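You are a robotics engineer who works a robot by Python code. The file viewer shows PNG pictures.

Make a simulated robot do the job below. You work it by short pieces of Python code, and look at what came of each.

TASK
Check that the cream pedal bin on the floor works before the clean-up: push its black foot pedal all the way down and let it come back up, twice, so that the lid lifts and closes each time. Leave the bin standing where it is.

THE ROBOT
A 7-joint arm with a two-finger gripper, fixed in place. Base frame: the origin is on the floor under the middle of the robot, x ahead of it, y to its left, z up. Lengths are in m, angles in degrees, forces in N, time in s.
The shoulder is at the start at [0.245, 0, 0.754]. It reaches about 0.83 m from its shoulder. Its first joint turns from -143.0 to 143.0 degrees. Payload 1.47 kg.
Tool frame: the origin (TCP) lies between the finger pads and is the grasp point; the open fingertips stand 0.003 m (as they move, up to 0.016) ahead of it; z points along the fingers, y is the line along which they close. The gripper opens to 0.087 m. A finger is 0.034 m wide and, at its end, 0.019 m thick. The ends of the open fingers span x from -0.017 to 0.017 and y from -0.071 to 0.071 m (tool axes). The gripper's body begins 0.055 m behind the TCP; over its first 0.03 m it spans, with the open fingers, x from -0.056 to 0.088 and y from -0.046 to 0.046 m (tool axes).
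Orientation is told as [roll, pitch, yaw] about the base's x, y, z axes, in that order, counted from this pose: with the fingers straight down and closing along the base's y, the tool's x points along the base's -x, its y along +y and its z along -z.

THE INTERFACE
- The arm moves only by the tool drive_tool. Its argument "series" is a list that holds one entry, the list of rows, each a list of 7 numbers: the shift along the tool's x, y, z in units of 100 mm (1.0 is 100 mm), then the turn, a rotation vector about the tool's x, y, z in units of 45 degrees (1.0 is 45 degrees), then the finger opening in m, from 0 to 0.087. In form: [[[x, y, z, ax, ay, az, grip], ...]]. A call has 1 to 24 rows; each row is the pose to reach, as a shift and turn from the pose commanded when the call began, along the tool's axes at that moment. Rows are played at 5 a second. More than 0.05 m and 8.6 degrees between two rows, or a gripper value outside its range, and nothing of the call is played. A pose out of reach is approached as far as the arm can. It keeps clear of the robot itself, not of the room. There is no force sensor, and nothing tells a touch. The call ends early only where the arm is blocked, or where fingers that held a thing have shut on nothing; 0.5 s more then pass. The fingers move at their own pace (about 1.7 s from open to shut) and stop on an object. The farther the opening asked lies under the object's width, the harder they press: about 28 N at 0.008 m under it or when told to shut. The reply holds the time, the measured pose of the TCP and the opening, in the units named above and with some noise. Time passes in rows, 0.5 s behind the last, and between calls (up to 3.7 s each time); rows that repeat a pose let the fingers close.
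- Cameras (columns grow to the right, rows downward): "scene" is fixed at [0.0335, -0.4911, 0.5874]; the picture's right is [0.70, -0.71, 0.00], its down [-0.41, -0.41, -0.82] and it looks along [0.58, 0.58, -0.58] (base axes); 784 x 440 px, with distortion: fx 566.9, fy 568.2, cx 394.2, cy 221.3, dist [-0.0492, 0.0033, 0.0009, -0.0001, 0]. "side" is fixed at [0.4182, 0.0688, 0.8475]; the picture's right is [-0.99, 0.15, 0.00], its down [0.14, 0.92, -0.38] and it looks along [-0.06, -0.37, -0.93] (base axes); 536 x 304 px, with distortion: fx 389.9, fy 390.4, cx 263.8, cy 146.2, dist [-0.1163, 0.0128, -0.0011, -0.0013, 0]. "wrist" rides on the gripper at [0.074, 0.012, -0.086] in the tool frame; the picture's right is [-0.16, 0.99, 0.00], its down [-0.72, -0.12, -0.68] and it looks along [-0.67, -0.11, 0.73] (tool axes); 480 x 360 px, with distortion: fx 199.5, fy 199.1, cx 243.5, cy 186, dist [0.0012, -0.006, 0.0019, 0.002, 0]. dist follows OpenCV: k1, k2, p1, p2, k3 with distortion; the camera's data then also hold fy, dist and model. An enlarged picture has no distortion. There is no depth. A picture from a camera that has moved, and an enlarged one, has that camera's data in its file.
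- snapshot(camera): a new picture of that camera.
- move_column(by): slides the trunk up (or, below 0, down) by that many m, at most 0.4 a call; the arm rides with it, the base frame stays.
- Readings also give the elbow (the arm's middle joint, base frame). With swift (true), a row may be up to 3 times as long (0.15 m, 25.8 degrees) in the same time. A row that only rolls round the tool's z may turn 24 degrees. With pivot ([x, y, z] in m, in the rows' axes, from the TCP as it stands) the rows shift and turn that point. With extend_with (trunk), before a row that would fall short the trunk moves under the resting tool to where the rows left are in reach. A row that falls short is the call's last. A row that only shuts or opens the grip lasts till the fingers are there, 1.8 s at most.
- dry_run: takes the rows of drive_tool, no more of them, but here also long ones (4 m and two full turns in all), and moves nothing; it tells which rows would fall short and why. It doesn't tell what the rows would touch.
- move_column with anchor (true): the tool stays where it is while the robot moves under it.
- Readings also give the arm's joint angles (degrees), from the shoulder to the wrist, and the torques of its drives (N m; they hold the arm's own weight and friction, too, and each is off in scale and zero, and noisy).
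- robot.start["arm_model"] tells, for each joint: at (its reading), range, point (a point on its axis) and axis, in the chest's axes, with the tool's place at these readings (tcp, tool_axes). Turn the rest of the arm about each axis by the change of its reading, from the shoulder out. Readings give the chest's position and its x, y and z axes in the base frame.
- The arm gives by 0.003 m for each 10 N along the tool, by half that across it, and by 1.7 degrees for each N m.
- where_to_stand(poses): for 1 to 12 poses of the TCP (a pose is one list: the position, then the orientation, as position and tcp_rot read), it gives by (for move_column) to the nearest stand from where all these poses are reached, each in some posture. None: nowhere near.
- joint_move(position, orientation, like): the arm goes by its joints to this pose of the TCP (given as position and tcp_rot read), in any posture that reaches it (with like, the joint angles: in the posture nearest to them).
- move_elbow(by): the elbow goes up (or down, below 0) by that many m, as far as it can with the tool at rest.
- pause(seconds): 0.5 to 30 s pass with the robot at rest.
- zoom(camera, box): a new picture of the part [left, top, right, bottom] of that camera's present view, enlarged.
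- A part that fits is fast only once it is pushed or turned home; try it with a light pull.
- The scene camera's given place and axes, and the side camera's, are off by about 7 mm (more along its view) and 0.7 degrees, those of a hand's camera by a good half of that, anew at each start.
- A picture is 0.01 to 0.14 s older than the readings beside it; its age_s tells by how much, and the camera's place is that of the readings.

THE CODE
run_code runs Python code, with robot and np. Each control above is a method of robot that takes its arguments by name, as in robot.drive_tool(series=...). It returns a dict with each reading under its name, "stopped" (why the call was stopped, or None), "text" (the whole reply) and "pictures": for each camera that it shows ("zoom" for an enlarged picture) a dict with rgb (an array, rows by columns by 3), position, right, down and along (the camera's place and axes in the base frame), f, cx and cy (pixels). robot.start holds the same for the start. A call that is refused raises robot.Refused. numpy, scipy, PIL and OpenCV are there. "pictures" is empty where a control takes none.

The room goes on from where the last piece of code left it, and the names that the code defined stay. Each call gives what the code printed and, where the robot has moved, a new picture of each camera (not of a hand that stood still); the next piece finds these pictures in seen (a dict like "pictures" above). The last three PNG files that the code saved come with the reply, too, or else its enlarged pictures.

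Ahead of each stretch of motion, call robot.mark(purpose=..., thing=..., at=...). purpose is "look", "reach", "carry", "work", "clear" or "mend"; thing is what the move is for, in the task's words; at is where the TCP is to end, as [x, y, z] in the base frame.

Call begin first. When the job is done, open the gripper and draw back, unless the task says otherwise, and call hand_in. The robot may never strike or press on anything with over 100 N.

Request:
begin()

```text
The code runs in /workdir/runs/start0.
time_s: 0.0
position: [0.4582, 0.0513, 0.2305]
tcp_rot: [0.0, 0.0, 0.0]
grip_width: 0.0867
joint angles: [-18.8, -1.9, -23.4, 35.4, -55.2, -39.3, -21.5]
joint torques: [0.57, 5.84, -0.24, 2.42, 0.01, -0.04, -0.07]
elbow: [0.3092, 0.106, 0.4129]
trunk travel left (down, up): [-0.044, 1.196]
chest position: [0.0005, -0.0004, 0.6675]
chest axes: [[1.0, -0.0002, 0.0], [0.0002, 1.0, 0.0], [0.0, 0.0, 1.0]]
at 0 s; pictures: scene, wrist, side
```

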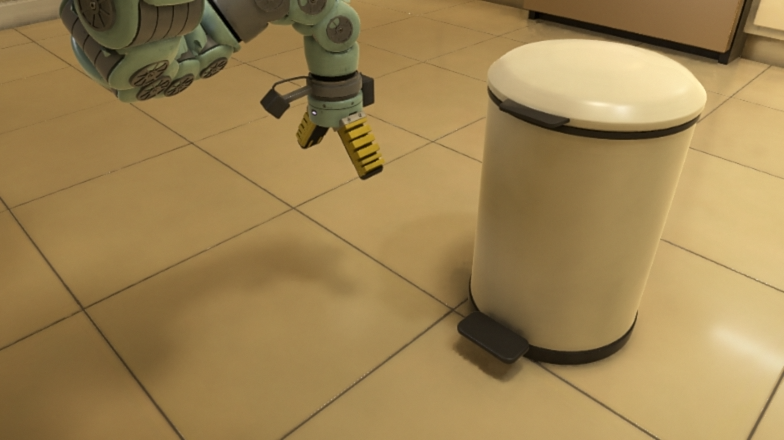

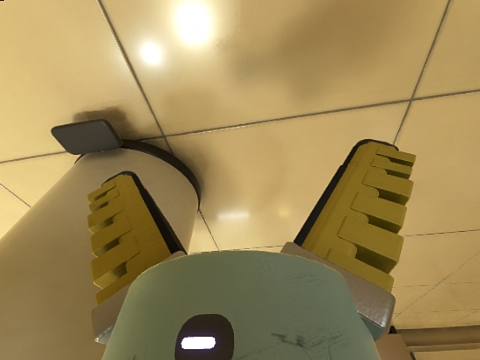

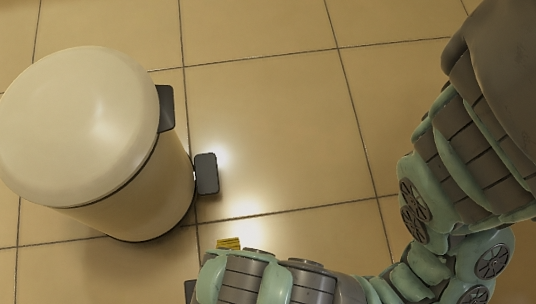

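```python
from PIL import Image
import cv2
print({k:v for k,v in robot.start.items() if k not in('pictures',)})
for c,p in robot.start['pictures'].items():
    print(c,{k:v for k,v in p.items() if k!='rgb'})
z1=robot.zoom(camera='scene',box=[430,280,570,390])['pictures']['zoom']
z2=robot.zoom(camera='side',box=[160,130,250,215])['pictures']['zoom']
z3=robot.zoom(camera='wrist',box=[35,95,155,185])['pictures']['zoom']
for i,z in enumerate((z1,z2,z3)):
    print({k:v for k,v in z.items() if k!='rgb'},z['rgb'].shape)
    Image.fromarray(z['rgb']).save(f'z{i}.png')
```

```text
{'stopped': None, 'text': 'time_s: 0.0\nposition: [0.4582, 0.0513, 0.2305]\ntcp_rot: [0.0, 0.0, 0.0]\ngrip_width: 0.0867\njoint angles: [-18.8, -1.9, -23.4, 35.4, -55.2, -39.3, -21.5]\njoint torques: [0.57, 5.84, -0.24, 2.42, 0.01, -0.04, -0.07]\nelbow: [0.3092, 0.106, 0.4129]\ntrunk travel left (down, up): [-0.044, 1.196]\nchest position: [0.0005, -0.0004, 0.6675]\nchest axes: [[1.0, -0.0002, 0.0], [0.0002, 1.0, 0.0], [0.0, 0.0, 1.0]]', 'time_s': 0.0, 'position': [0.4582, 0.0513, 0.2305], 'tcp_rot': [0.0, 0.0, 0.0], 'grip_width': 0.0867, 'joint angles': [-18.8, -1.9, -23.4, 35.4, -55.2, -39.3, -21.5], 'joint torques': [0.57, 5.84, -0.24, 2.42, 0.01, -0.04, -0.07], 'elbow': [0.3092, 0.106, 0.4129], 'trunk travel left (down, up)': [-0.044, 1.196], 'chest position': [0.0005, -0.0004, 0.6675], 'chest axes': [[1.0, -0.0002, 0.0], [0.0002, 1.0, 0.0], [0.0, 0.0, 1.0]], 'arm_model': {'at': [-18.77, -1.94, -23.4, 35.38, -55.24, -39.34, -21.51], 'range': [[-141.0, 141.0], [-24.0, 37.0], [-36.0, 36.0], [-17.0, 37.0], [-164.0, 164.0], [-39.0, 39.0], [-172.0, 172.0]], 'point': [[0.245, 0.0, 0.085], [0.2405, -0.0015, -0.0938], [0.2258, 0.0132, -0.1834], [0.3094, 0.1091, -0.255], [0.3479, 0.0939, -0.2329], [0.4581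, 0.0504, -0.2558], [0.4581, 0.0505, -0.3158]], 'axis': [[0.0, 0.0, -1.0], [0.9652, -2.8405, 0.0], [-1.8839, -0.6401, 0.203], [0.6006, -2.6877, -2.901], [0.8211, -0.3238, 0.47], [-1.1006, -2.7908, -0.0003], [0.0002, 0.0, -1.0]], 'slides': [False, False, False, False, False, False, False], 'tcp': [0.4581, 0.0505, -0.4382], 'tool_axes': [[-1.0, 0.0002, -0.0002], [0.0002, 1.0, 0.0], [0.0002, 0.0, -1.0]]}}
scene {'position': array([ 0.0335, -0.4911,  0.5874]), 'right': array([ 0.7047, -0.7096,  0.    ]), 'down': array([-0.4082, -0.4054, -0.818 ]), 'along': array([ 0.5804,  0.5764, -0.5753]), 'f': 566.9, 'cx': 394.2, 'cy': 221.3, 'fy': 568.2, 'dist': array([-0.0492,  0.0033,  0.0009, -0.0001,  0.    ]), 'model': 'radial', 'age_s': 0.086}
wrist {'position': array([0.3847, 0.0621, 0.3164]), 'right': array([1.588e-01, 9.873e-01, 3.000e-04]), 'down': array([ 0.7233, -0.1165,  0.6807]), 'along': array([ 0.6721, -0.1078, -0.7326]), 'f': 199.5, 'cx': 243.5, 'cy': 186.0, 'fy': 199.1, 'dist': array([ 0.0012, -0.006 ,  0.0019,  0.002 ,  0.    ]), 'model': 'radial', 'age_s': 0.075}
side {'position': array([0.4182, 0.0688, 0.8475]), 'right': array([-0.9881,  0.1536,  0.    ]), 'down': array([ 0.1424,  0.916 , -0.3751]), 'along': array([-0.0576, -0.3706, -0.927 ]), 'f': 389.9, 'cx': 263.8, 'cy': 146.2, 'fy': 390.4, 'dist': array([-0.1163,  0.0128, -0.0011, -0.0013,  0.    ]), 'model': 'radial', 'age_s': 0.1}
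{'position': array([ 0.0335, -0.4911,  0.5874]), 'right': array([ 0.7047, -0.7096,  0.    ]), 'down': array([-0.4082, -0.4054, -0.818 ]), 'along': array([ 0.5804,  0.5764, -0.5753]), 'f': 2262.4, 'cx': -33.4, 'cy': -234.0, 'age_s': 0.086} (443, 784, 3)
{'position': array([0.4182, 0.0688, 0.8475]), 'right': array([-0.9881,  0.1536,  0.    ]), 'down': array([ 0.1424,  0.916 , -0.3751]), 'along': array([-0.0576, -0.3706, -0.927 ]), 'f': 1391.5, 'cx': 479.9, 'cy': 58.0, 'age_s': 0.1} (306, 536, 3)
{'position': array([0.3847, 0.0621, 0.3164]), 'right': array([1.588e-01, 9.873e-01, 3.000e-04]), 'down': array([ 0.7233, -0.1165,  0.6807]), 'along': array([ 0.6721, -0.1078, -0.7326]), 'f': 775.1, 'cx': 824.8, 'cy': 362.1, 'age_s': 0.075} (358, 480, 3)
at 0 s; pictures: z0.png, z1.png, z2.png
```

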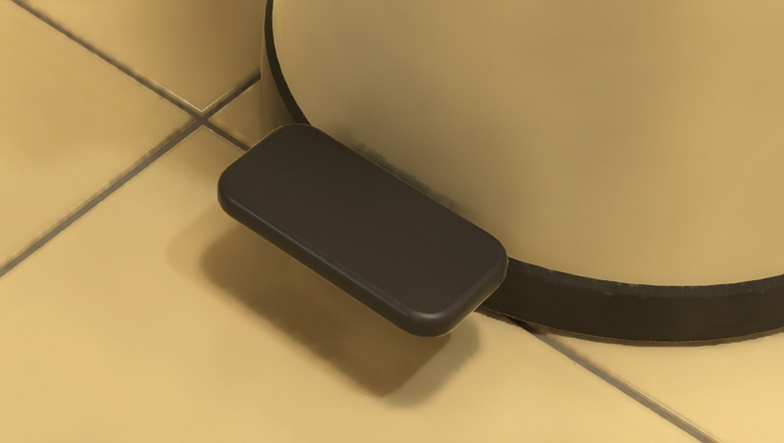

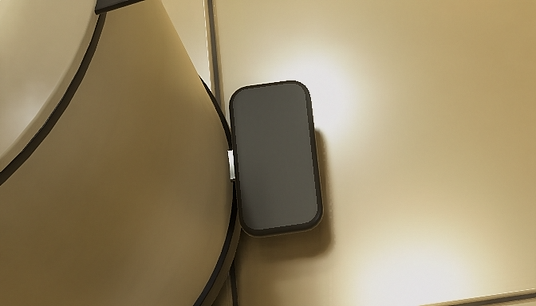

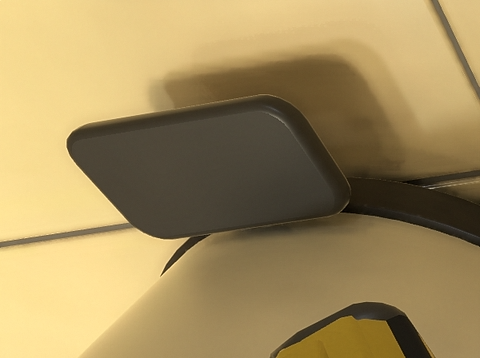

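```python
def ray(p,u,v):
    if 'dist' in p:
        K=np.array([[p['f'],0,p['cx']],[0,p.get('fy',p['f']),p['cy']],[0,0,1]])
        x,y=cv2.undistortPoints(np.array([[[u,v]]],float),K,np.array(p['dist'],float))[0,0]
    else:
        x,y=(u-p['cx'])/p['f'],(v-p['cy'])/p['f']
    d=x*np.array(p['right'])+y*np.array(p['down'])+np.array(p['along'])
    return np.array(p['position']),d/np.linalg.norm(d)
def tri(rs):
    A=np.zeros((3,3));b=np.zeros(3)
    for o,d in rs:
        M=np.eye(3)-np.outer(d,d);A+=M;b+=M@o
    X=np.linalg.solve(A,b)
    return X,[round(float(np.linalg.norm(np.cross(X-o,d))),4) for o,d in rs]
def onz(p,u,v,z):
    o,d=ray(p,u,v);return o+d*(z-o[2])/d[2]
def proj(p,X):
    X=np.atleast_2d(X)-np.array(p['position'])
    c=np.stack([X@np.array(p['right']),X@np.array(p['down']),X@np.array(p['along'])],1)
    K=np.array([[p['f'],0,p['cx']],[0,p.get('fy',p['f']),p['cy']],[0,0,1]])
    return cv2.projectPoints(c,np.zeros(3),np.zeros(3),K,np.array(p.get('dist',np.zeros(5)),float))[0][:,0]
np.set_printoptions(precision=4,suppress=True)
C={'f+':[(208,182),(319,224),(280,103)],'b+':[(293,117),(241,231),(350,212)],'b-':[(520,247),(231,88),(145,242)],'f-':[(432,325),(306,82),(62,137)]}
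for k,v in C.items():
    rs=[ray(z,*uv) for z,uv in zip((z1,z2,z3),v)]
    print(k,tri(rs),tri(rs[:2]),tri([rs[0],rs[2]]))
P0=robot.start['pictures']
# floor crossing check
print(onz(z1,202,117,0),onz(P0['side'],196,224,0),onz(P0['wrist'],165,136,0))
print(onz(P0['scene'],293,208,0),onz(P0['wrist'],412,99,0))
print(onz(P0['side'],377,197,0))
a=robot.zoom(camera='scene',box=[440,20,740,190])['pictures']['zoom']
b=robot.zoom(camera='side',box=[0,30,270,260])['pictures']['zoom']
c=robot.zoom(camera='scene',box=[230,50,430,190])['pictures']['zoom']
for i,z in enumerate((a,b,c)):
    Image.fromarray(z['rgb']).save(f'z{i}.png')
```

```text
f+ (array([ 0.4794, -0.1649,  0.0309]), [0.0009, 0.001, 0.0002]) (array([ 0.4793, -0.165 ,  0.0312]), [0.001, 0.001]) (array([ 0.4791, -0.1644,  0.031 ]), [0.0004, 0.0004])
b+ (array([ 0.5265, -0.1662,  0.031 ]), [0.0026, 0.0023, 0.0018]) (array([ 0.5252, -0.1668,  0.0318]), [0.0022, 0.0022]) (array([ 0.5265, -0.1648,  0.0305]), [0.0018, 0.0018])
b- (array([ 0.5246, -0.2584,  0.0358]), [0.0008, 0.0012, 0.0011]) (array([ 0.5237, -0.2587,  0.0367]), [0.0007, 0.0007]) (array([ 0.5251, -0.2577,  0.0353]), [0.0006, 0.0006])
f- (array([ 0.4778, -0.2563,  0.0339]), [0.0004, 0.0008, 0.0007]) (array([ 0.4775, -0.2565,  0.035 ]), [0.0003, 0.0003]) (array([ 0.4779, -0.2559,  0.0337]), [0.0003, 0.0003])
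[ 0.5274 -0.1233  0.    ] [ 0.5401 -0.1116  0.    ] [ 0.5341 -0.1017  0.    ]
[0.5236 0.2618 0.    ] [0.5344 0.3005 0.    ]
[ 0.1321 -0.1087  0.    ]
at 0 s; pictures: z0.png, z1.png, z2.png
```

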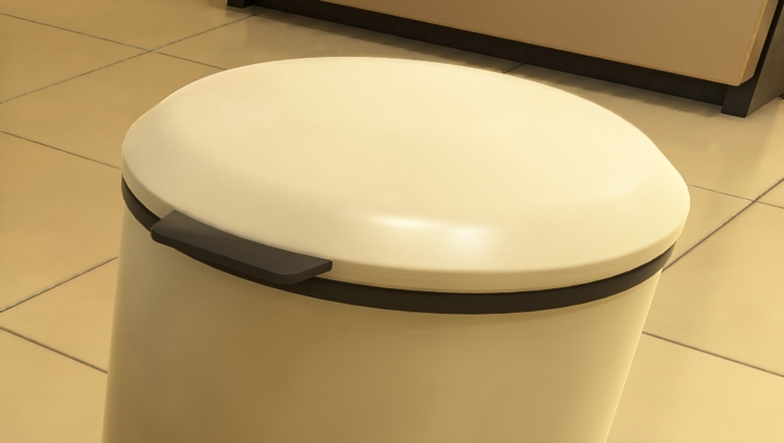

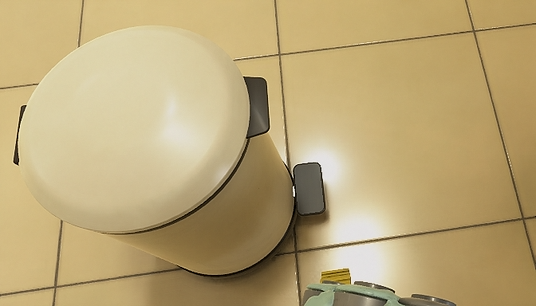

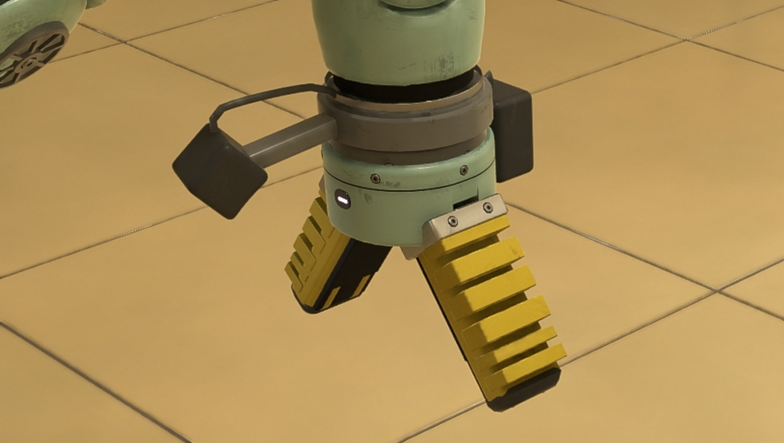

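```python
print(tri([ray(z1,202,117),ray(P0['side'],196,224),ray(P0['wrist'],165,136)]))
print(tri([ray(P0['scene'],293,208),ray(P0['wrist'],412,99)]))
for i,c in enumerate(('scene','side','wrist')):
    im=Image.fromarray(P0[c]['rgb']); s=2 if c=='scene' else 3
    im.resize((im.width*s,im.height*s),Image.LANCZOS).save(f'z{i}.png')
```

```text
(array([ 0.5426, -0.113 , -0.0179]), [0.0008, 0.0024, 0.0018])
(array([ 0.5674,  0.3409, -0.0586]), [0.0064, 0.0064])
at 0 s; pictures: z0.png, z1.png, z2.png
```

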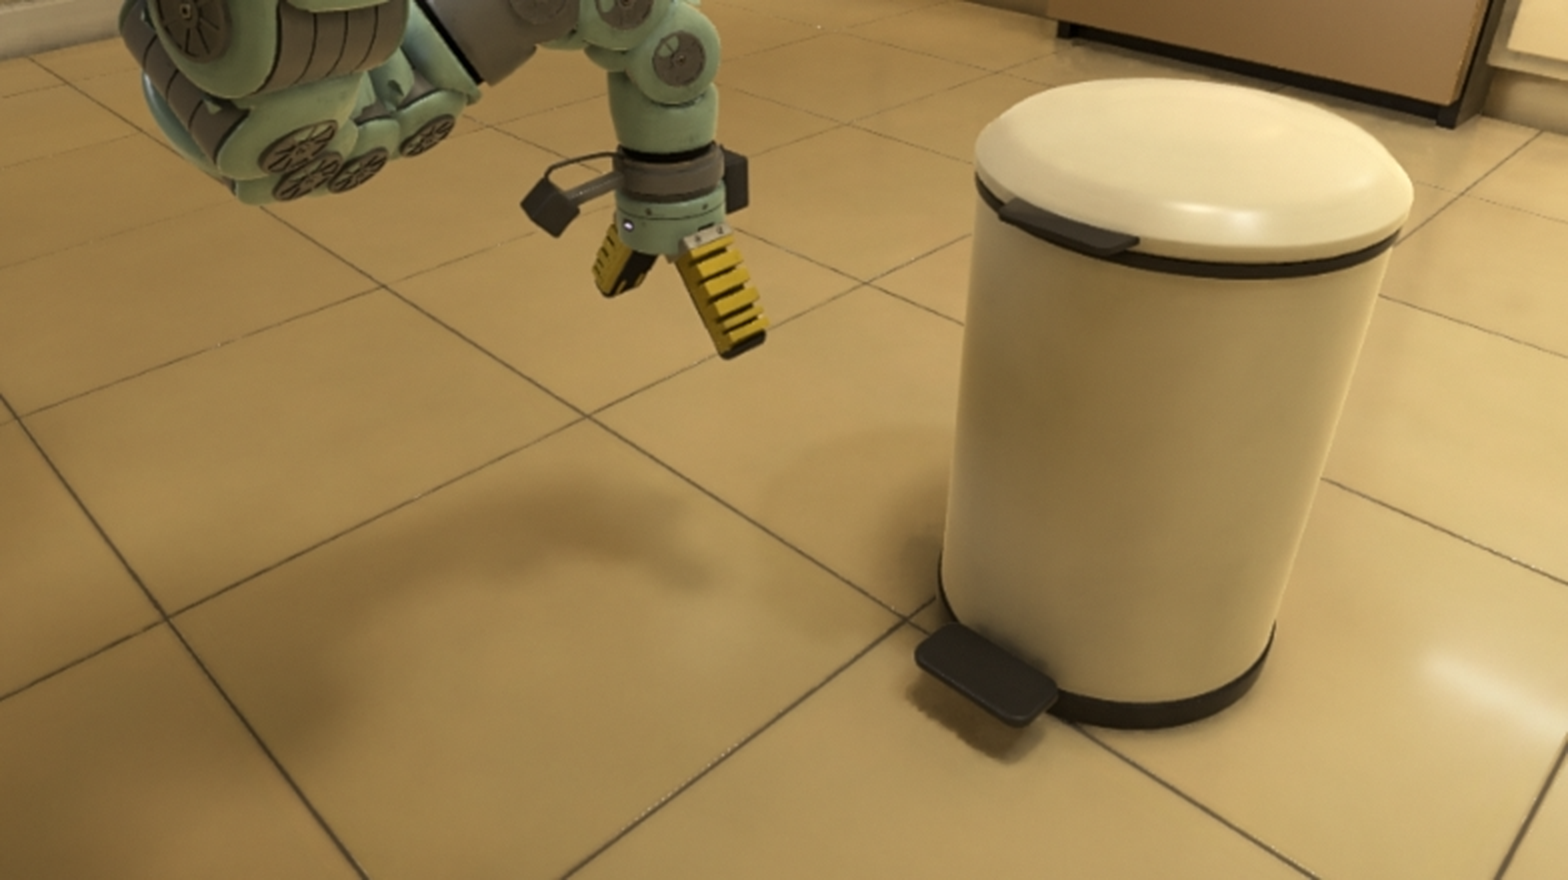

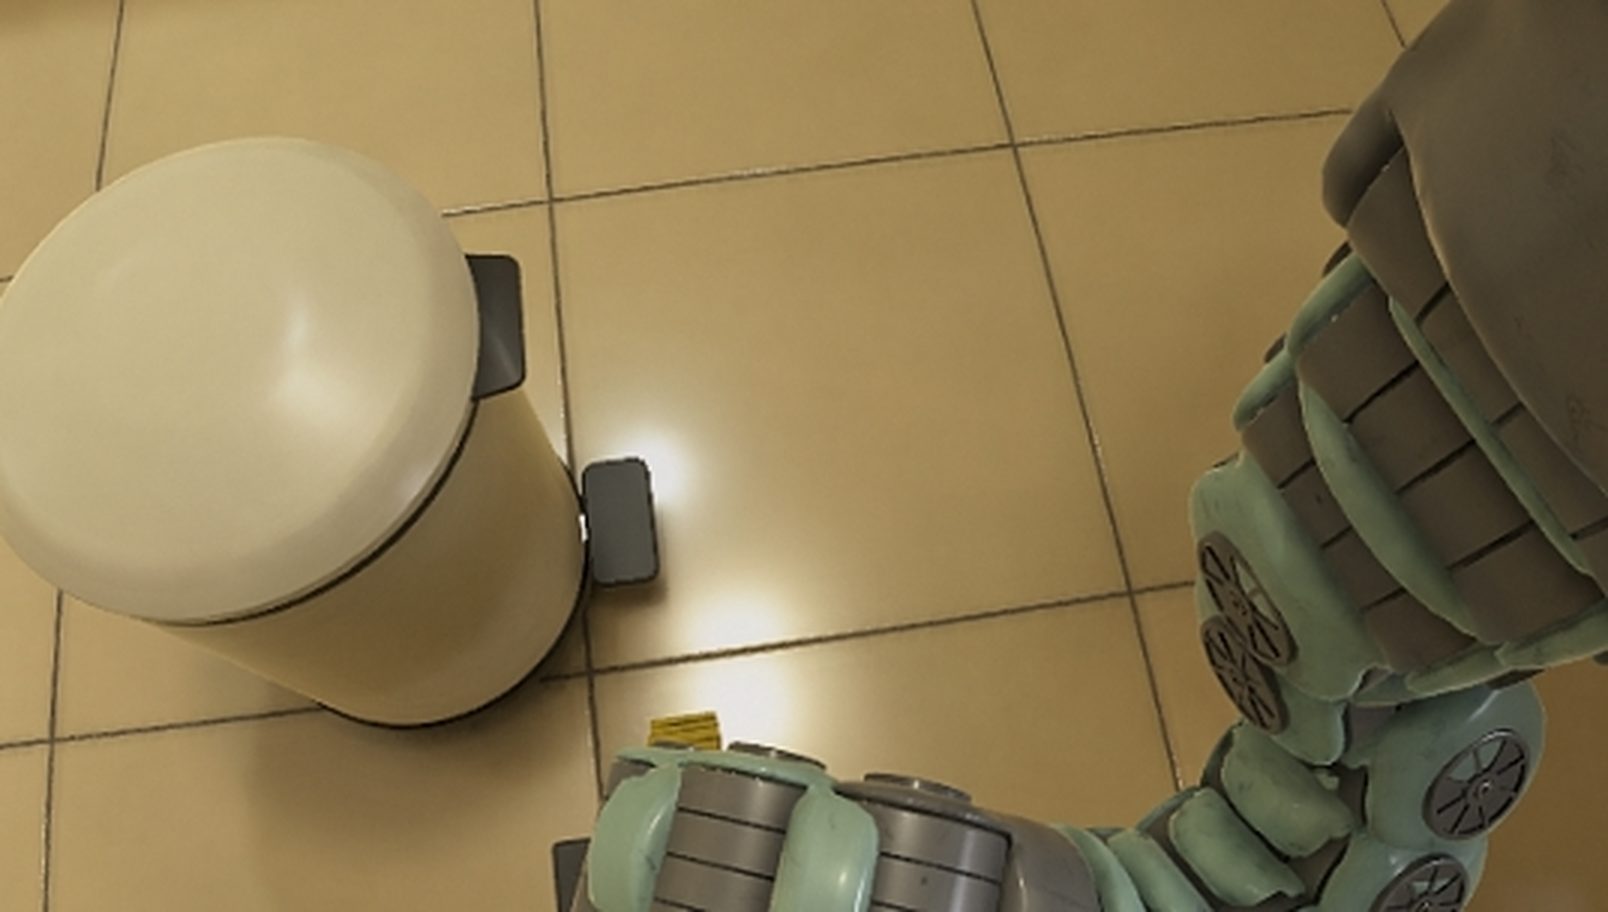

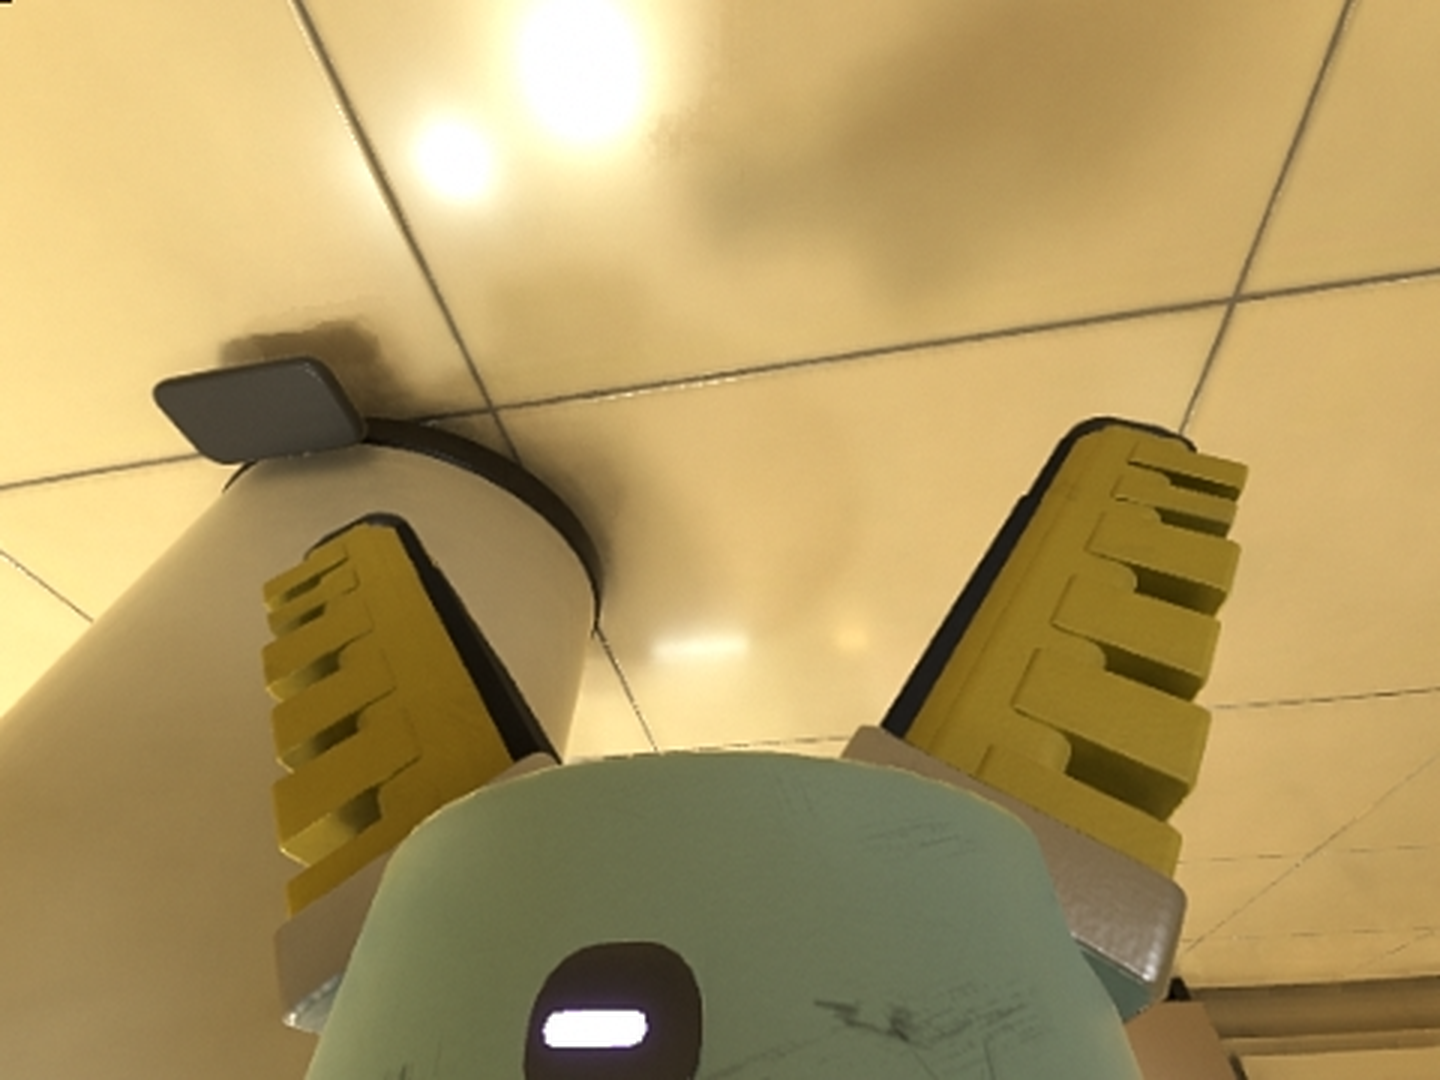

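```python
from scipy.optimize import least_squares
from scipy.spatial.transform import Rotation as Rot
obs={'scene':(2,[((0,0),(907,620)),((0,1),(588,416)),((-1,1),(167,619)),((0,2),(383,287)),((-1,2),(19,419)),((1,1),(867,283)),((2,2),(846,124))]),
'side':(3,[((0,0),(590,672)),((-1,0),(1131,592)),((0,-1),(551,201)),((-1,-1),(1014,146)),((1,0),(52,741))]),
'wrist':(3,[((0,0),(494,409)),((0,1),(1235,299))])}
wl=[(0,0,(0,488)),(0,0,(1440,270)),(1,0,(297,0)),(1,0,(657,748)),(1,1,(1352,0)),(1,-1,(0,551)),(1,-1,(90,620)),(0,1,(1440,689)),(0,1,(1220,707))]
cams=['scene','side','wrist']
def adj(p,d):
    q=dict(p);R=Rot.from_rotvec(d[3:]).as_matrix()
    q['position']=np.array(p['position'])+d[:3]
    for k in('right','down','along'):q[k]=R@np.array(p[k])
    return q
def G(x,i,j):
    c,s=np.cos(x[21]),np.sin(x[21]);a,b=i*x[20],j*x[22]
    return np.array([x[18]+c*a-s*b,x[19]+s*a+c*b,0])
def res(x):
    r=[]
    for n,c in enumerate(cams):
        d=x[6*n:6*n+6];p=adj(P0[c],d);k=0.55 if c=='wrist' else 1
        r+=list(d[:3]/(0.005*k))+list(d[3:]/np.radians(0.45*k))
        s,L=obs[c]
        for ij,uv in L: r+=list((proj(p,G(x,*ij))[0]-((np.array(uv)+.5)/s-.5))/0.6)
    p=adj(P0['wrist'],x[12:18])
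    for ax,n,uv in wl:
        o,d=ray(p,*((np.array(uv)+.5)/3-.5))
        A,B=(G(x,n,0),G(x,n,1)) if ax==0 else (G(x,0,n),G(x,1,n))
        N=np.cross(A-o,B-o);N/=np.linalg.norm(N);r.append(N@d*200/0.6)
    zs=[adj(z,x[6*n:6*n+6]) for n,z in enumerate((z1,z2,z3))]
    for k,v in C.items():
        rs=[ray(z,*uv) for z,uv in zip(zs,v)];X,_=tri(rs)
        for o,d in rs:r+=list(np.cross(X-o,d)/0.002)
    r.append((x[20]-x[22])/0.003)
    return np.array(r)
x0=np.r_[np.zeros(18),0.535,-0.11,0.4,0,0.4]
S=least_squares(res,x0);xb=S.x
print(S.cost,xb[:18].reshape(3,6),xb[18:])
D={c:xb[6*n:6*n+6] for n,c in enumerate(cams)}
zs=[adj(z,D[c]) for c,z in zip(cams,(z1,z2,z3))]
for k,v in C.items(): print(k,tri([ray(z,*uv) for z,uv in zip(zs,v)]))
A_=adj(a,D['scene']);B_=adj(b,D['side'])
print('tab',tri([ray(A_,150,234),ray(B_,270,130)]),tri([ray(A_,287,279),ray(B_,266,78)]),tri([ray(A_,331,262),ray(B_,243,76)]))
sc=adj(P0['scene'],D['scene']);sd=adj(P0['side'],D['side'])
pts=np.array([onz(sc,u/2,v/2,0) for u,v in[(1080,724),(1150,729),(1220,712),(1265,668)]]+[onz(sd,u/3,v/3,0) for u,v in[(410,728),(480,712),(545,662)]])
f=least_squares(lambda c:np.hypot(pts[:,0]-c[0],pts[:,1]-c[1])-c[2],[.65,-.2,.12]);print(f.x,f.fun)
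```

```text
9.705771410423369 [[-0.0048 -0.0013  0.0061  0.0157 -0.0057  0.0047]
 [ 0.0015  0.0021 -0.007   0.0037  0.0047  0.0052]
 [ 0.001  -0.0002 -0.0003 -0.0004 -0.0042 -0.0014]] [ 0.5366 -0.1042  0.4026 -0.002   0.4036]
f+ (array([ 0.4769, -0.1544,  0.0439]), [0.0007, 0.0005, 0.0004])
b+ (array([ 0.5226, -0.1557,  0.0445]), [0.0014, 0.001, 0.0007])
b- (array([ 0.5221, -0.2469,  0.0463]), [0.0009, 0.001, 0.0002])
f- (array([ 0.4763, -0.245 ,  0.0438]), [0.001, 0.0007, 0.0003])
tab (array([ 0.5049, -0.1689,  0.3537]), [0.0009, 0.0009]) (array([ 0.5049, -0.2349,  0.3543]), [0.0007, 0.0007]) (array([ 0.5301, -0.24  ,  0.3554]), [0.0, 0.0])
[ 0.6523 -0.203   0.1223] [ 0.0015 -0.0006 -0.0007  0.0003  0.0005 -0.0002 -0.0008]
at 0 s; pictures: none, as the robot has not moved
```

```python
R0=np.diag([-1.,1,-1])
def Rm(rpy): return Rot.from_euler('xyz',rpy,degrees=True).as_matrix()@R0
cmd={'p':np.array(robot.start['position']),'R':Rm([0,0,0])}
def rows(poses):
    out=[]
    for p,rpy,g in poses:
        d=cmd['R'].T@(np.array(p)-cmd['p'])/0.1
        w=Rot.from_matrix(cmd['R'].T@Rm(rpy)).as_rotvec(degrees=True)/45
        out.append([float(v) for v in (*d,*w,g)])
    return [out]
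def go(poses,**k):
    r=robot.drive_tool(series=rows(poses),**k)
    cmd['p']=np.array(poses[-1][0],float);cmd['R']=Rm(poses[-1][1])
    print(r['text']);return r
ORI=[0,-30,0]
pa=np.array([0.495,-0.2005,0.085]);ps=cmd['p'].copy()
c1=ps+np.array([0.0,-0.10,-0.02]);c2=pa+np.array([-0.012,0.02,0.07])
app=[];N=14
for i in range(1,N+1):
    t=i/N;s=0.5*t+0.5*(3*t*t-2*t**3)
    p=(1-s)**3*ps+3*(1-s)**2*s*c1+3*(1-s)*s*s*c2+s**3*pa
    app.append((p,[0,-30*min(1,s/0.75),0],max(0,0.0867*(1-i/10))))
for p,o,g in app:
    R=Rm(o)
    K=np.array([[-0.056,y,-0.055] for y in(-.046,0,.046)]+[[-0.017,y,0.016] for y in (-g/2-.028,0,g/2+.028)]+[[-0.06,0,-0.18]])@R.T+p
    print(p,np.round(o,1),round(g,3),'clear',round(float((np.hypot(K[:,0]-.6523,K[:,1]+.203)-.1223).min()),3))
print(robot.dry_run(series=rows(app+[([0.495,-0.2005,z],ORI,0) for z in(0.06,0.045,0.03)]))['text'])
print(robot.where_to_stand(poses=[[0.495,-0.2005,z,0,-30,0] for z in (0.085,0.03)])['text'])
```

```text
[0.4583 0.0382 0.2277] [ 0.  -1.7  0. ] 0.078 clear 0.118
[0.4589 0.0208 0.2235] [ 0. -4.  0.] 0.069 clear 0.105
[ 0.4601 -0.0005  0.2177] [ 0.  -6.6  0. ] 0.061 clear 0.09
[ 0.462  -0.0248  0.21  ] [ 0.  -9.7  0. ] 0.052 clear 0.073
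[ 0.4647 -0.0511  0.2006] [  0. -13.   0.] 0.043 clear 0.058
[ 0.4682 -0.0782  0.1893] [  0.  -16.4   0. ] 0.035 clear 0.044
[ 0.4721 -0.1046  0.1765] [  0. -20.   0.] 0.026 clear 0.033
[ 0.4763 -0.1291  0.1625] [  0.  -23.6   0. ] 0.017 clear 0.027
[ 0.4806 -0.1507  0.1478] [  0. -27.   0.] 0.009 clear 0.025
[ 0.4846 -0.1684  0.133 ] [  0 -30   0] 0 clear 0.023
[ 0.4881 -0.1819  0.1186] [  0 -30   0] 0 clear 0.019
[ 0.4911 -0.1914  0.1054] [  0 -30   0] 0 clear 0.017
[ 0.4934 -0.1973  0.0939] [  0 -30   0] 0 clear 0.014
[ 0.495  -0.2005  0.085 ] [  0 -30   0] 0 clear 0.012
every row is in reach
by: None
at 0 s; pictures: scene, wrist, side
```

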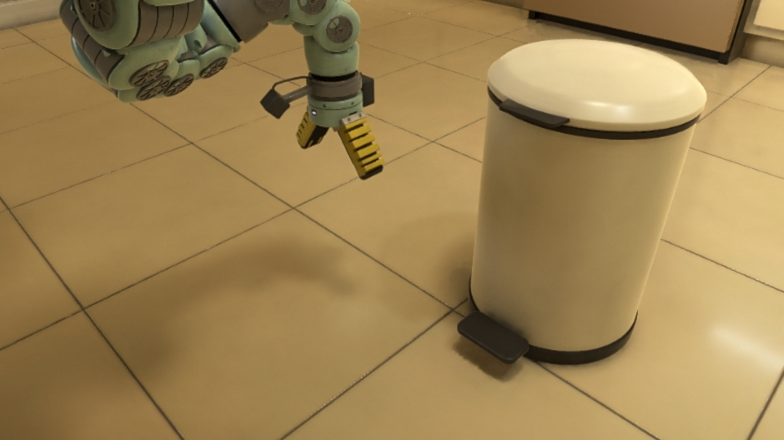

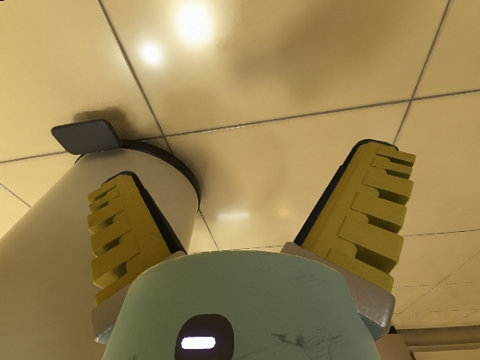

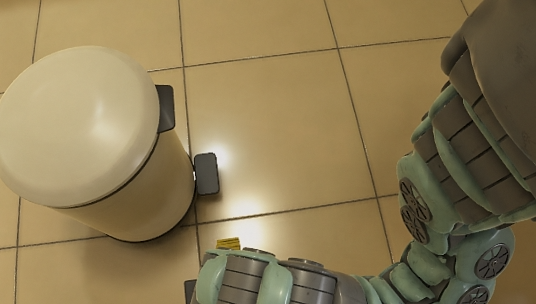

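```python
for z in (0.12,0.085,0.06,0.045,0.035):
    print(z,robot.where_to_stand(poses=[[0.495,-0.2005,z,0,-30,0]])['text'])
for z in (0.03,0.02,0.0,-0.03):
    print(z,robot.dry_run(series=rows(app+[([0.495,-0.2005,zz],ORI,0) for zz in(0.06,0.045,z)]))['text'])
```

```text
0.12 by: 0.0
0.085 by: 0.0
0.06 by: 0.0
0.045 by: 0.0
0.035 by: None
0.03 every row is in reach
0.02 every row is in reach
0.0 would fall short: row 17 (row 17: the arm is stretched; short by 0.017 m and 0.0 degrees; no clear posture reaches the last pose from here; with extend_with the robot looks for a place from which the rows are in reach)
-0.03 would fall short: row 17 (row 17: the arm is stretched; short by 0.047 m and 0.0 degrees; no clear posture reaches the last pose from here; with extend_with the robot looks for a place from which the rows are in reach)
at 0 s; pictures: scene, wrist, side
```

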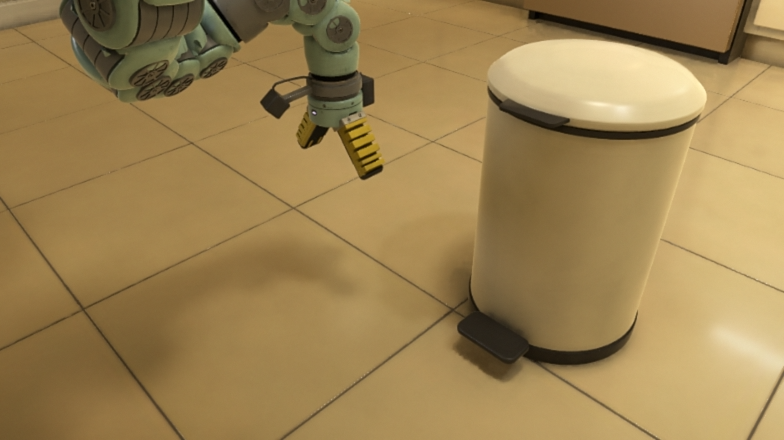

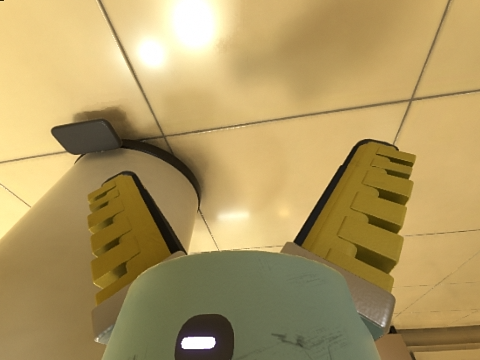

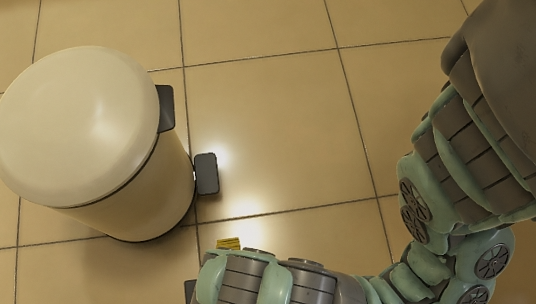

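```python
robot.mark(purpose='reach',thing='black foot pedal of the cream pedal bin',at=pa.tolist())
r=go(app)
def look(sb=[400,230,600,400]):
    a=robot.zoom(camera='scene',box=sb)['pictures']['zoom']
    b=robot.zoom(camera='wrist',box=[100,90,340,270])['pictures']['zoom']
    Image.fromarray(a['rgb']).save('z0.png');Image.fromarray(b['rgb']).save('z1.png')
    return a,b
L0=look()
```

```text
time_s: 3.5
position: [0.4952, -0.2008, 0.0865]
tcp_rot: [0.0, -29.8, -0.1]
grip_width: 0.0001
joint angles: [79.8, 0.1, -11.9, 17.6, 6.3, -21.9, -83.1]
joint torques: [0.18, 5.99, -3.63, 3.17, 0.74, 0.12, -0.03]
elbow: [0.3322, -0.0656, 0.3374]
joints allow a turn about the tool's z of: [290.0, -110.0]
trunk travel left (down, up): [-0.044, 1.196]
chest position: [0.0005, -0.0002, 0.667]
chest axes: [[1.0, 0.0, 0.0], [0.0, 1.0, 0.0002], [0.0, -0.0002, 1.0]]
at 4 s; pictures: scene, wrist, side, z0.png, z1.png
```

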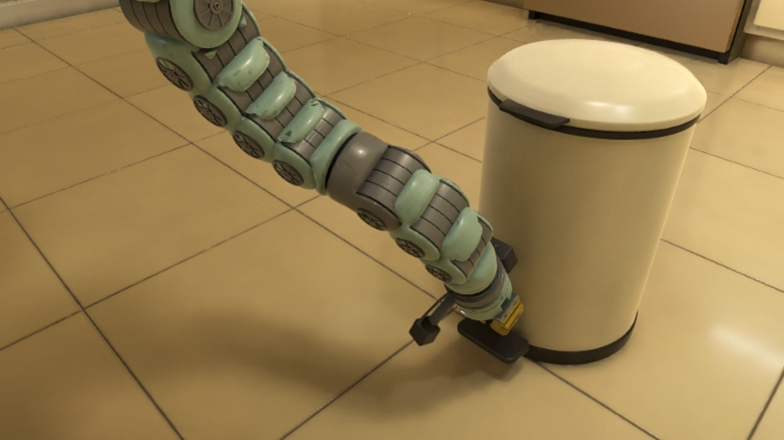

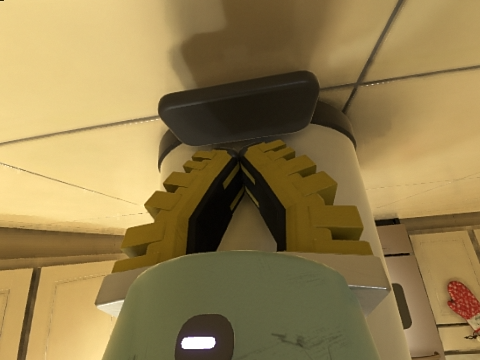

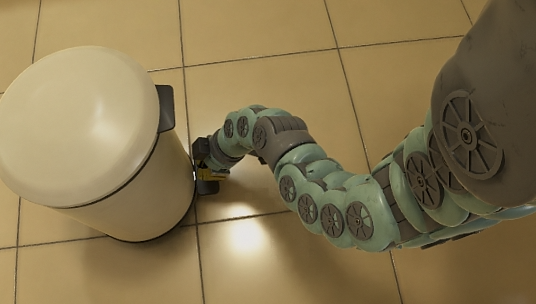

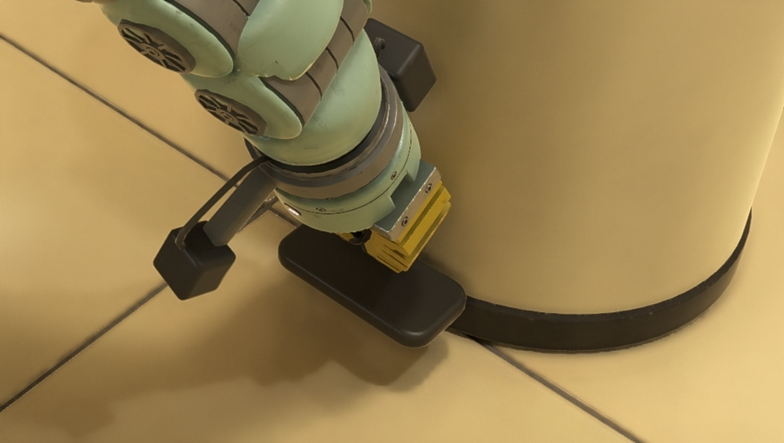

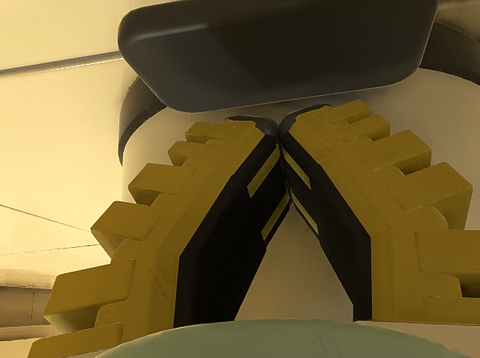

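```python
W=seen['wrist']
PC=np.array([[0.4769,-0.1544,0.0445],[0.5226,-0.1557,0.0445],[0.5221,-0.2469,0.0445],[0.4763,-0.245,0.0445]])
im=cv2.resize(W['rgb'],None,fx=3,fy=3,interpolation=cv2.INTER_CUBIC)
cv2.polylines(im,[((proj(W,PC)+.5)*3).astype(np.int32)],True,(255,0,0),1)
R=Rm(r['tcp_rot']);p=np.array(r['position'])
for t in ([0.017,0,0.016],[0.017,0,0.003],[-0.017,0,0.016],[0,0,0]):
    X=p+R@t;uv=proj(W,X)[0];print(t,X,uv);cv2.circle(im,tuple(int(v) for v in (uv+.5)*3),3,(0,255,255),-1)
Image.fromarray(im[120:700,380:1150]).save('z0.png')
b=robot.zoom(camera='side',box=[160,115,260,215])['pictures']['zoom'];Image.fromarray(b['rgb']).save('z1.png')
AM=robot.start['arm_model']
def fk(q):
    T=np.array(AM['tcp'],float)
    for i in range(6,-1,-1):
        Ri=Rot.from_rotvec(np.array(AM['axis'][i])*np.radians(q[i]-AM['at'][i])).as_matrix();c=np.array(AM['point'][i]);T=c+Ri@(T-c)
    return T
def jac(q):
    q=np.array(q,float);return np.stack([(fk(q+0.01*e)-fk(q-0.01*e))/np.radians(0.02) for e in np.eye(7)],1)
print(fk(r['joint angles'])+r['chest position']);print(jac(r['joint angles']));r_free=r
```

```text
[0.017, 0, 0.016] [ 0.4884 -0.2008  0.0642] [237.1751 140.5118]
[0.017, 0, 0.003] [ 0.4819 -0.2008  0.0754] [236.6906 153.1468]
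[-0.017, 0, 0.016] [ 0.5179 -0.2008  0.0811] [245.9906 183.7062]
[0, 0, 0] [ 0.4952 -0.2008  0.0865] [241.9315 180.7931]
[ 0.4833 -0.1979  0.1412]
[[-0.1977  0.2294 -0.6751  0.0166  0.2083  0.0569 -0.    ]
 [-0.2378 -1.2755 -0.1233 -1.2101  0.029  -0.5432  0.    ]
 [-0.      0.7243 -0.3608  0.4546  0.1201  0.0326  0.    ]]
at 4 s; pictures: z0.png, z1.png
```

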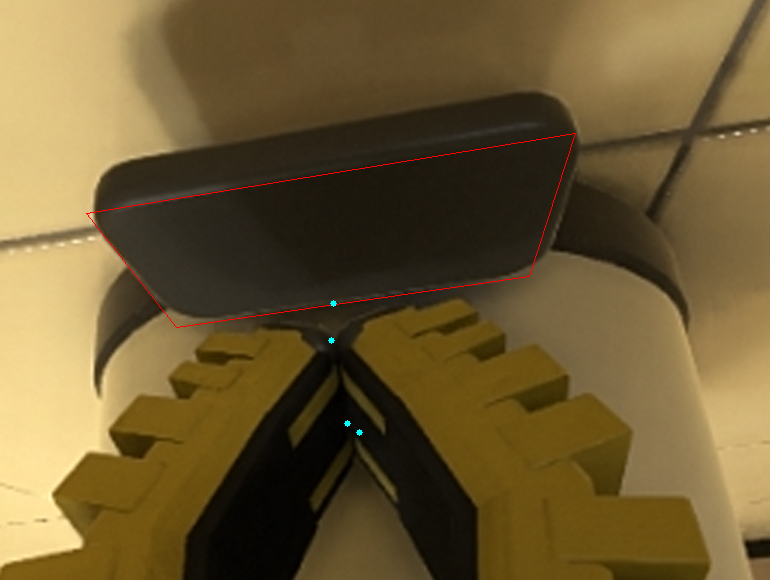

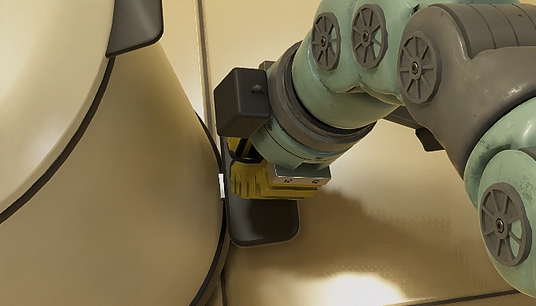

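```python
PX,PY=0.499,-0.2005
robot.mark(purpose='work',thing='black foot pedal of the cream pedal bin',at=[PX,PY,0.038])
r=go([([x,PY,z],ORI,0) for x,z in[(0.497,0.076),(PX,0.067),(PX,0.061),(PX,0.056),(PX,0.052),(PX,0.048),(PX,0.044),(PX,0.041),(PX,0.038)]])
L1=look()
```

```text
time_s: 5.7
position: [0.5003, -0.2033, 0.0403]
tcp_rot: [0.0, -29.8, -0.2]
grip_width: 0.0001
joint angles: [82.3, 4.0, -10.2, 9.5, 13.3, -15.2, -87.8]
joint torques: [0.78, 1.95, -0.83, -1.58, 0.21, 0.29, -0.11]
elbow: [0.3304, -0.0981, 0.3259]
joints allow a turn about the tool's z of: [260.0, -90.0]
trunk travel left (down, up): [-0.044, 1.196]
chest position: [0.0009, 0.0003, 0.6683]
chest axes: [[1.0, 0.0, 0.0004], [0.0, 1.0, -0.0002], [-0.0004, 0.0002, 1.0]]
at 6 s; pictures: scene, wrist, side, z0.png, z1.png
```

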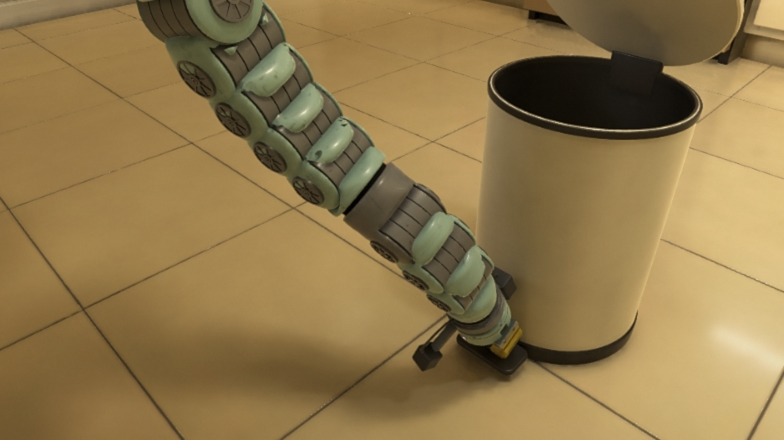

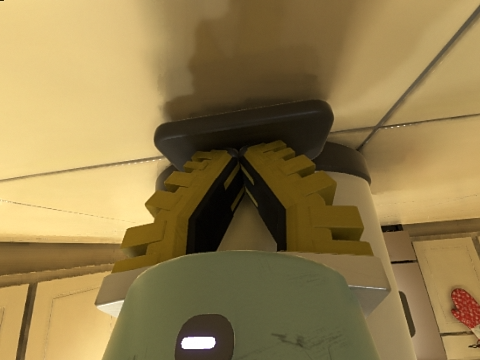

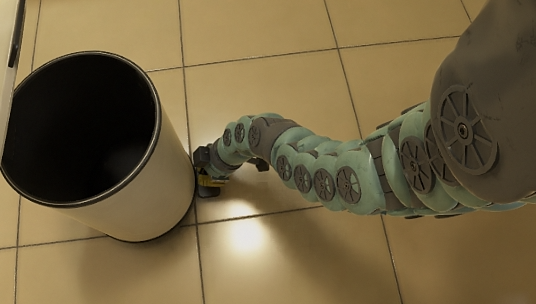

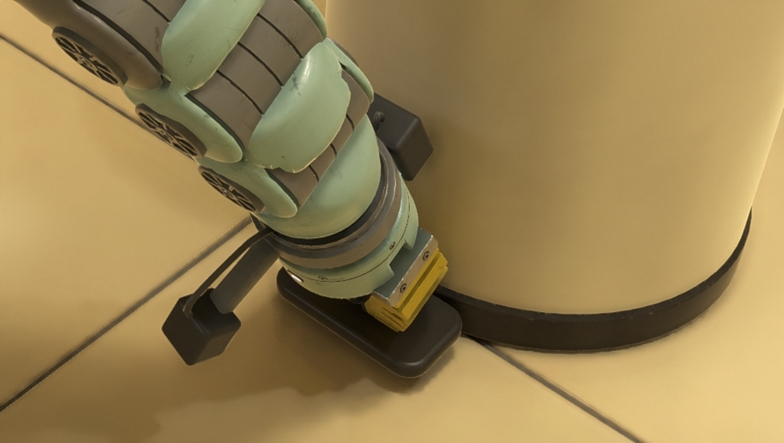

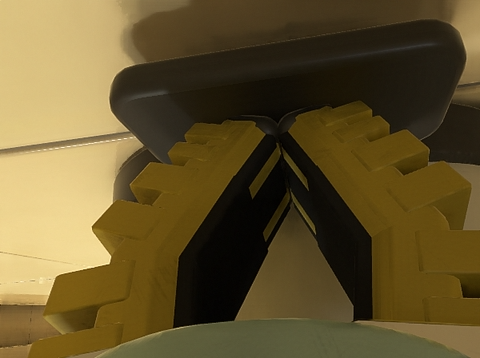

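```python
def big():
    a=robot.zoom(camera='scene',box=[440,315,570,390])['pictures']['zoom']
    b=robot.zoom(camera='scene',box=[520,0,784,140])['pictures']['zoom']
    c=robot.zoom(camera='wrist',box=[135,55,355,200])['pictures']['zoom']
    for i,z in enumerate((a,b,c)):Image.fromarray(z['rgb']).save(f'z{i}.png')
    return a,b,c
def ony(p,u,v,y):
    o,d=ray(p,u,v);return o+d*(y-o[1])/d[1]
# front top edge by two planes
def edge(s,su,w,wu):
    N=[];b=[]
    for p,U in((adj(s,D['scene']),su),(w,wu)):
        o,d1=ray(p,*U[0]);_,d2=ray(p,*U[1]);n=np.cross(d1,d2);N.append(n);b.append(n@o)
    N.append([0,1,0]);b.append(-0.2)
    return np.linalg.solve(np.array(N),np.array(b))
print('bottom front edge',edge(L0[0],[(285,269),(400,342)],W,[((380+130)/3,(120+159)/3),((380+520)/3,(120+91)/3)]))
print('bottom front edge',edge(L1[0],[(283,298),(395,374)],L1[1],[(135,65),(420,20)]))
B1=big()
```

```text
bottom front edge [ 0.4835 -0.2     0.0265]
bottom front edge [ 0.4767 -0.2     0.0124]
at 6 s; pictures: z0.png, z1.png, z2.png
```

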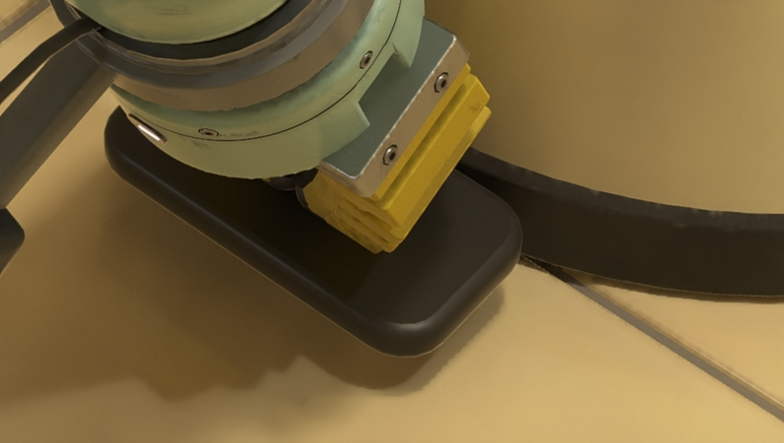

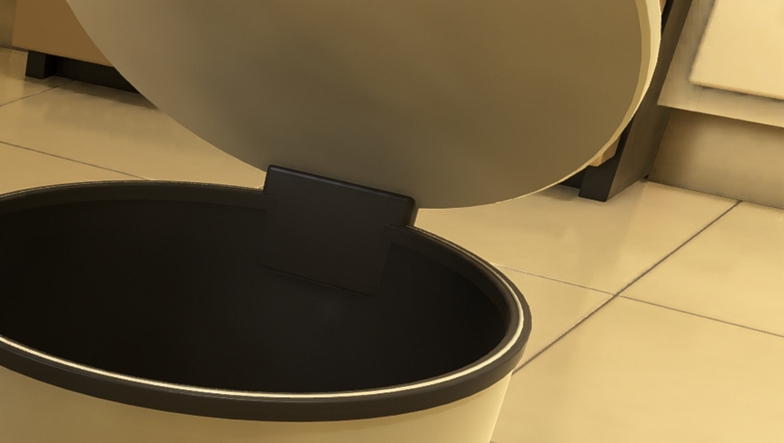

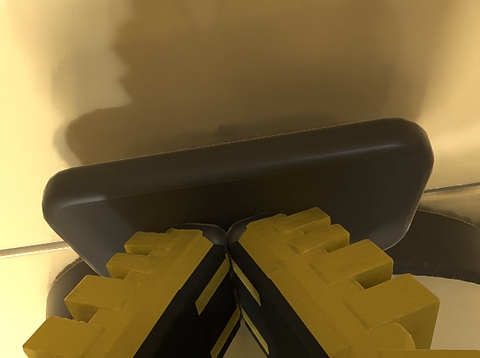

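```python
robot.mark(purpose='work',thing='black foot pedal of the cream pedal bin',at=[PX,PY,0.029])
r=go([([PX,PY,z],ORI,0) for z in(0.035,0.032,0.029)])
B2=big()
```

```text
time_s: 6.8
position: [0.5014, -0.203, 0.0328]
tcp_rot: [0.0, -29.8, -0.2]
grip_width: 0.0001
joint angles: [83.2, 5.2, -10.0, 7.3, 15.5, -13.6, -90.0]
joint torques: [0.29, 0.04, 1.19, -3.15, -0.21, 0.63, -0.02]
elbow: [0.329, -0.1102, 0.3301]
joints allow a turn about the tool's z of: [320.0, -80.0]
trunk travel left (down, up): [-0.044, 1.196]
chest position: [0.0014, 0.0004, 0.6685]
chest axes: [[1.0, 0.0, 0.0008], [0.0, 1.0, -0.0001], [-0.0008, 0.0001, 1.0]]
at 7 s; pictures: scene, wrist, side, z0.png, z1.png, z2.png
```

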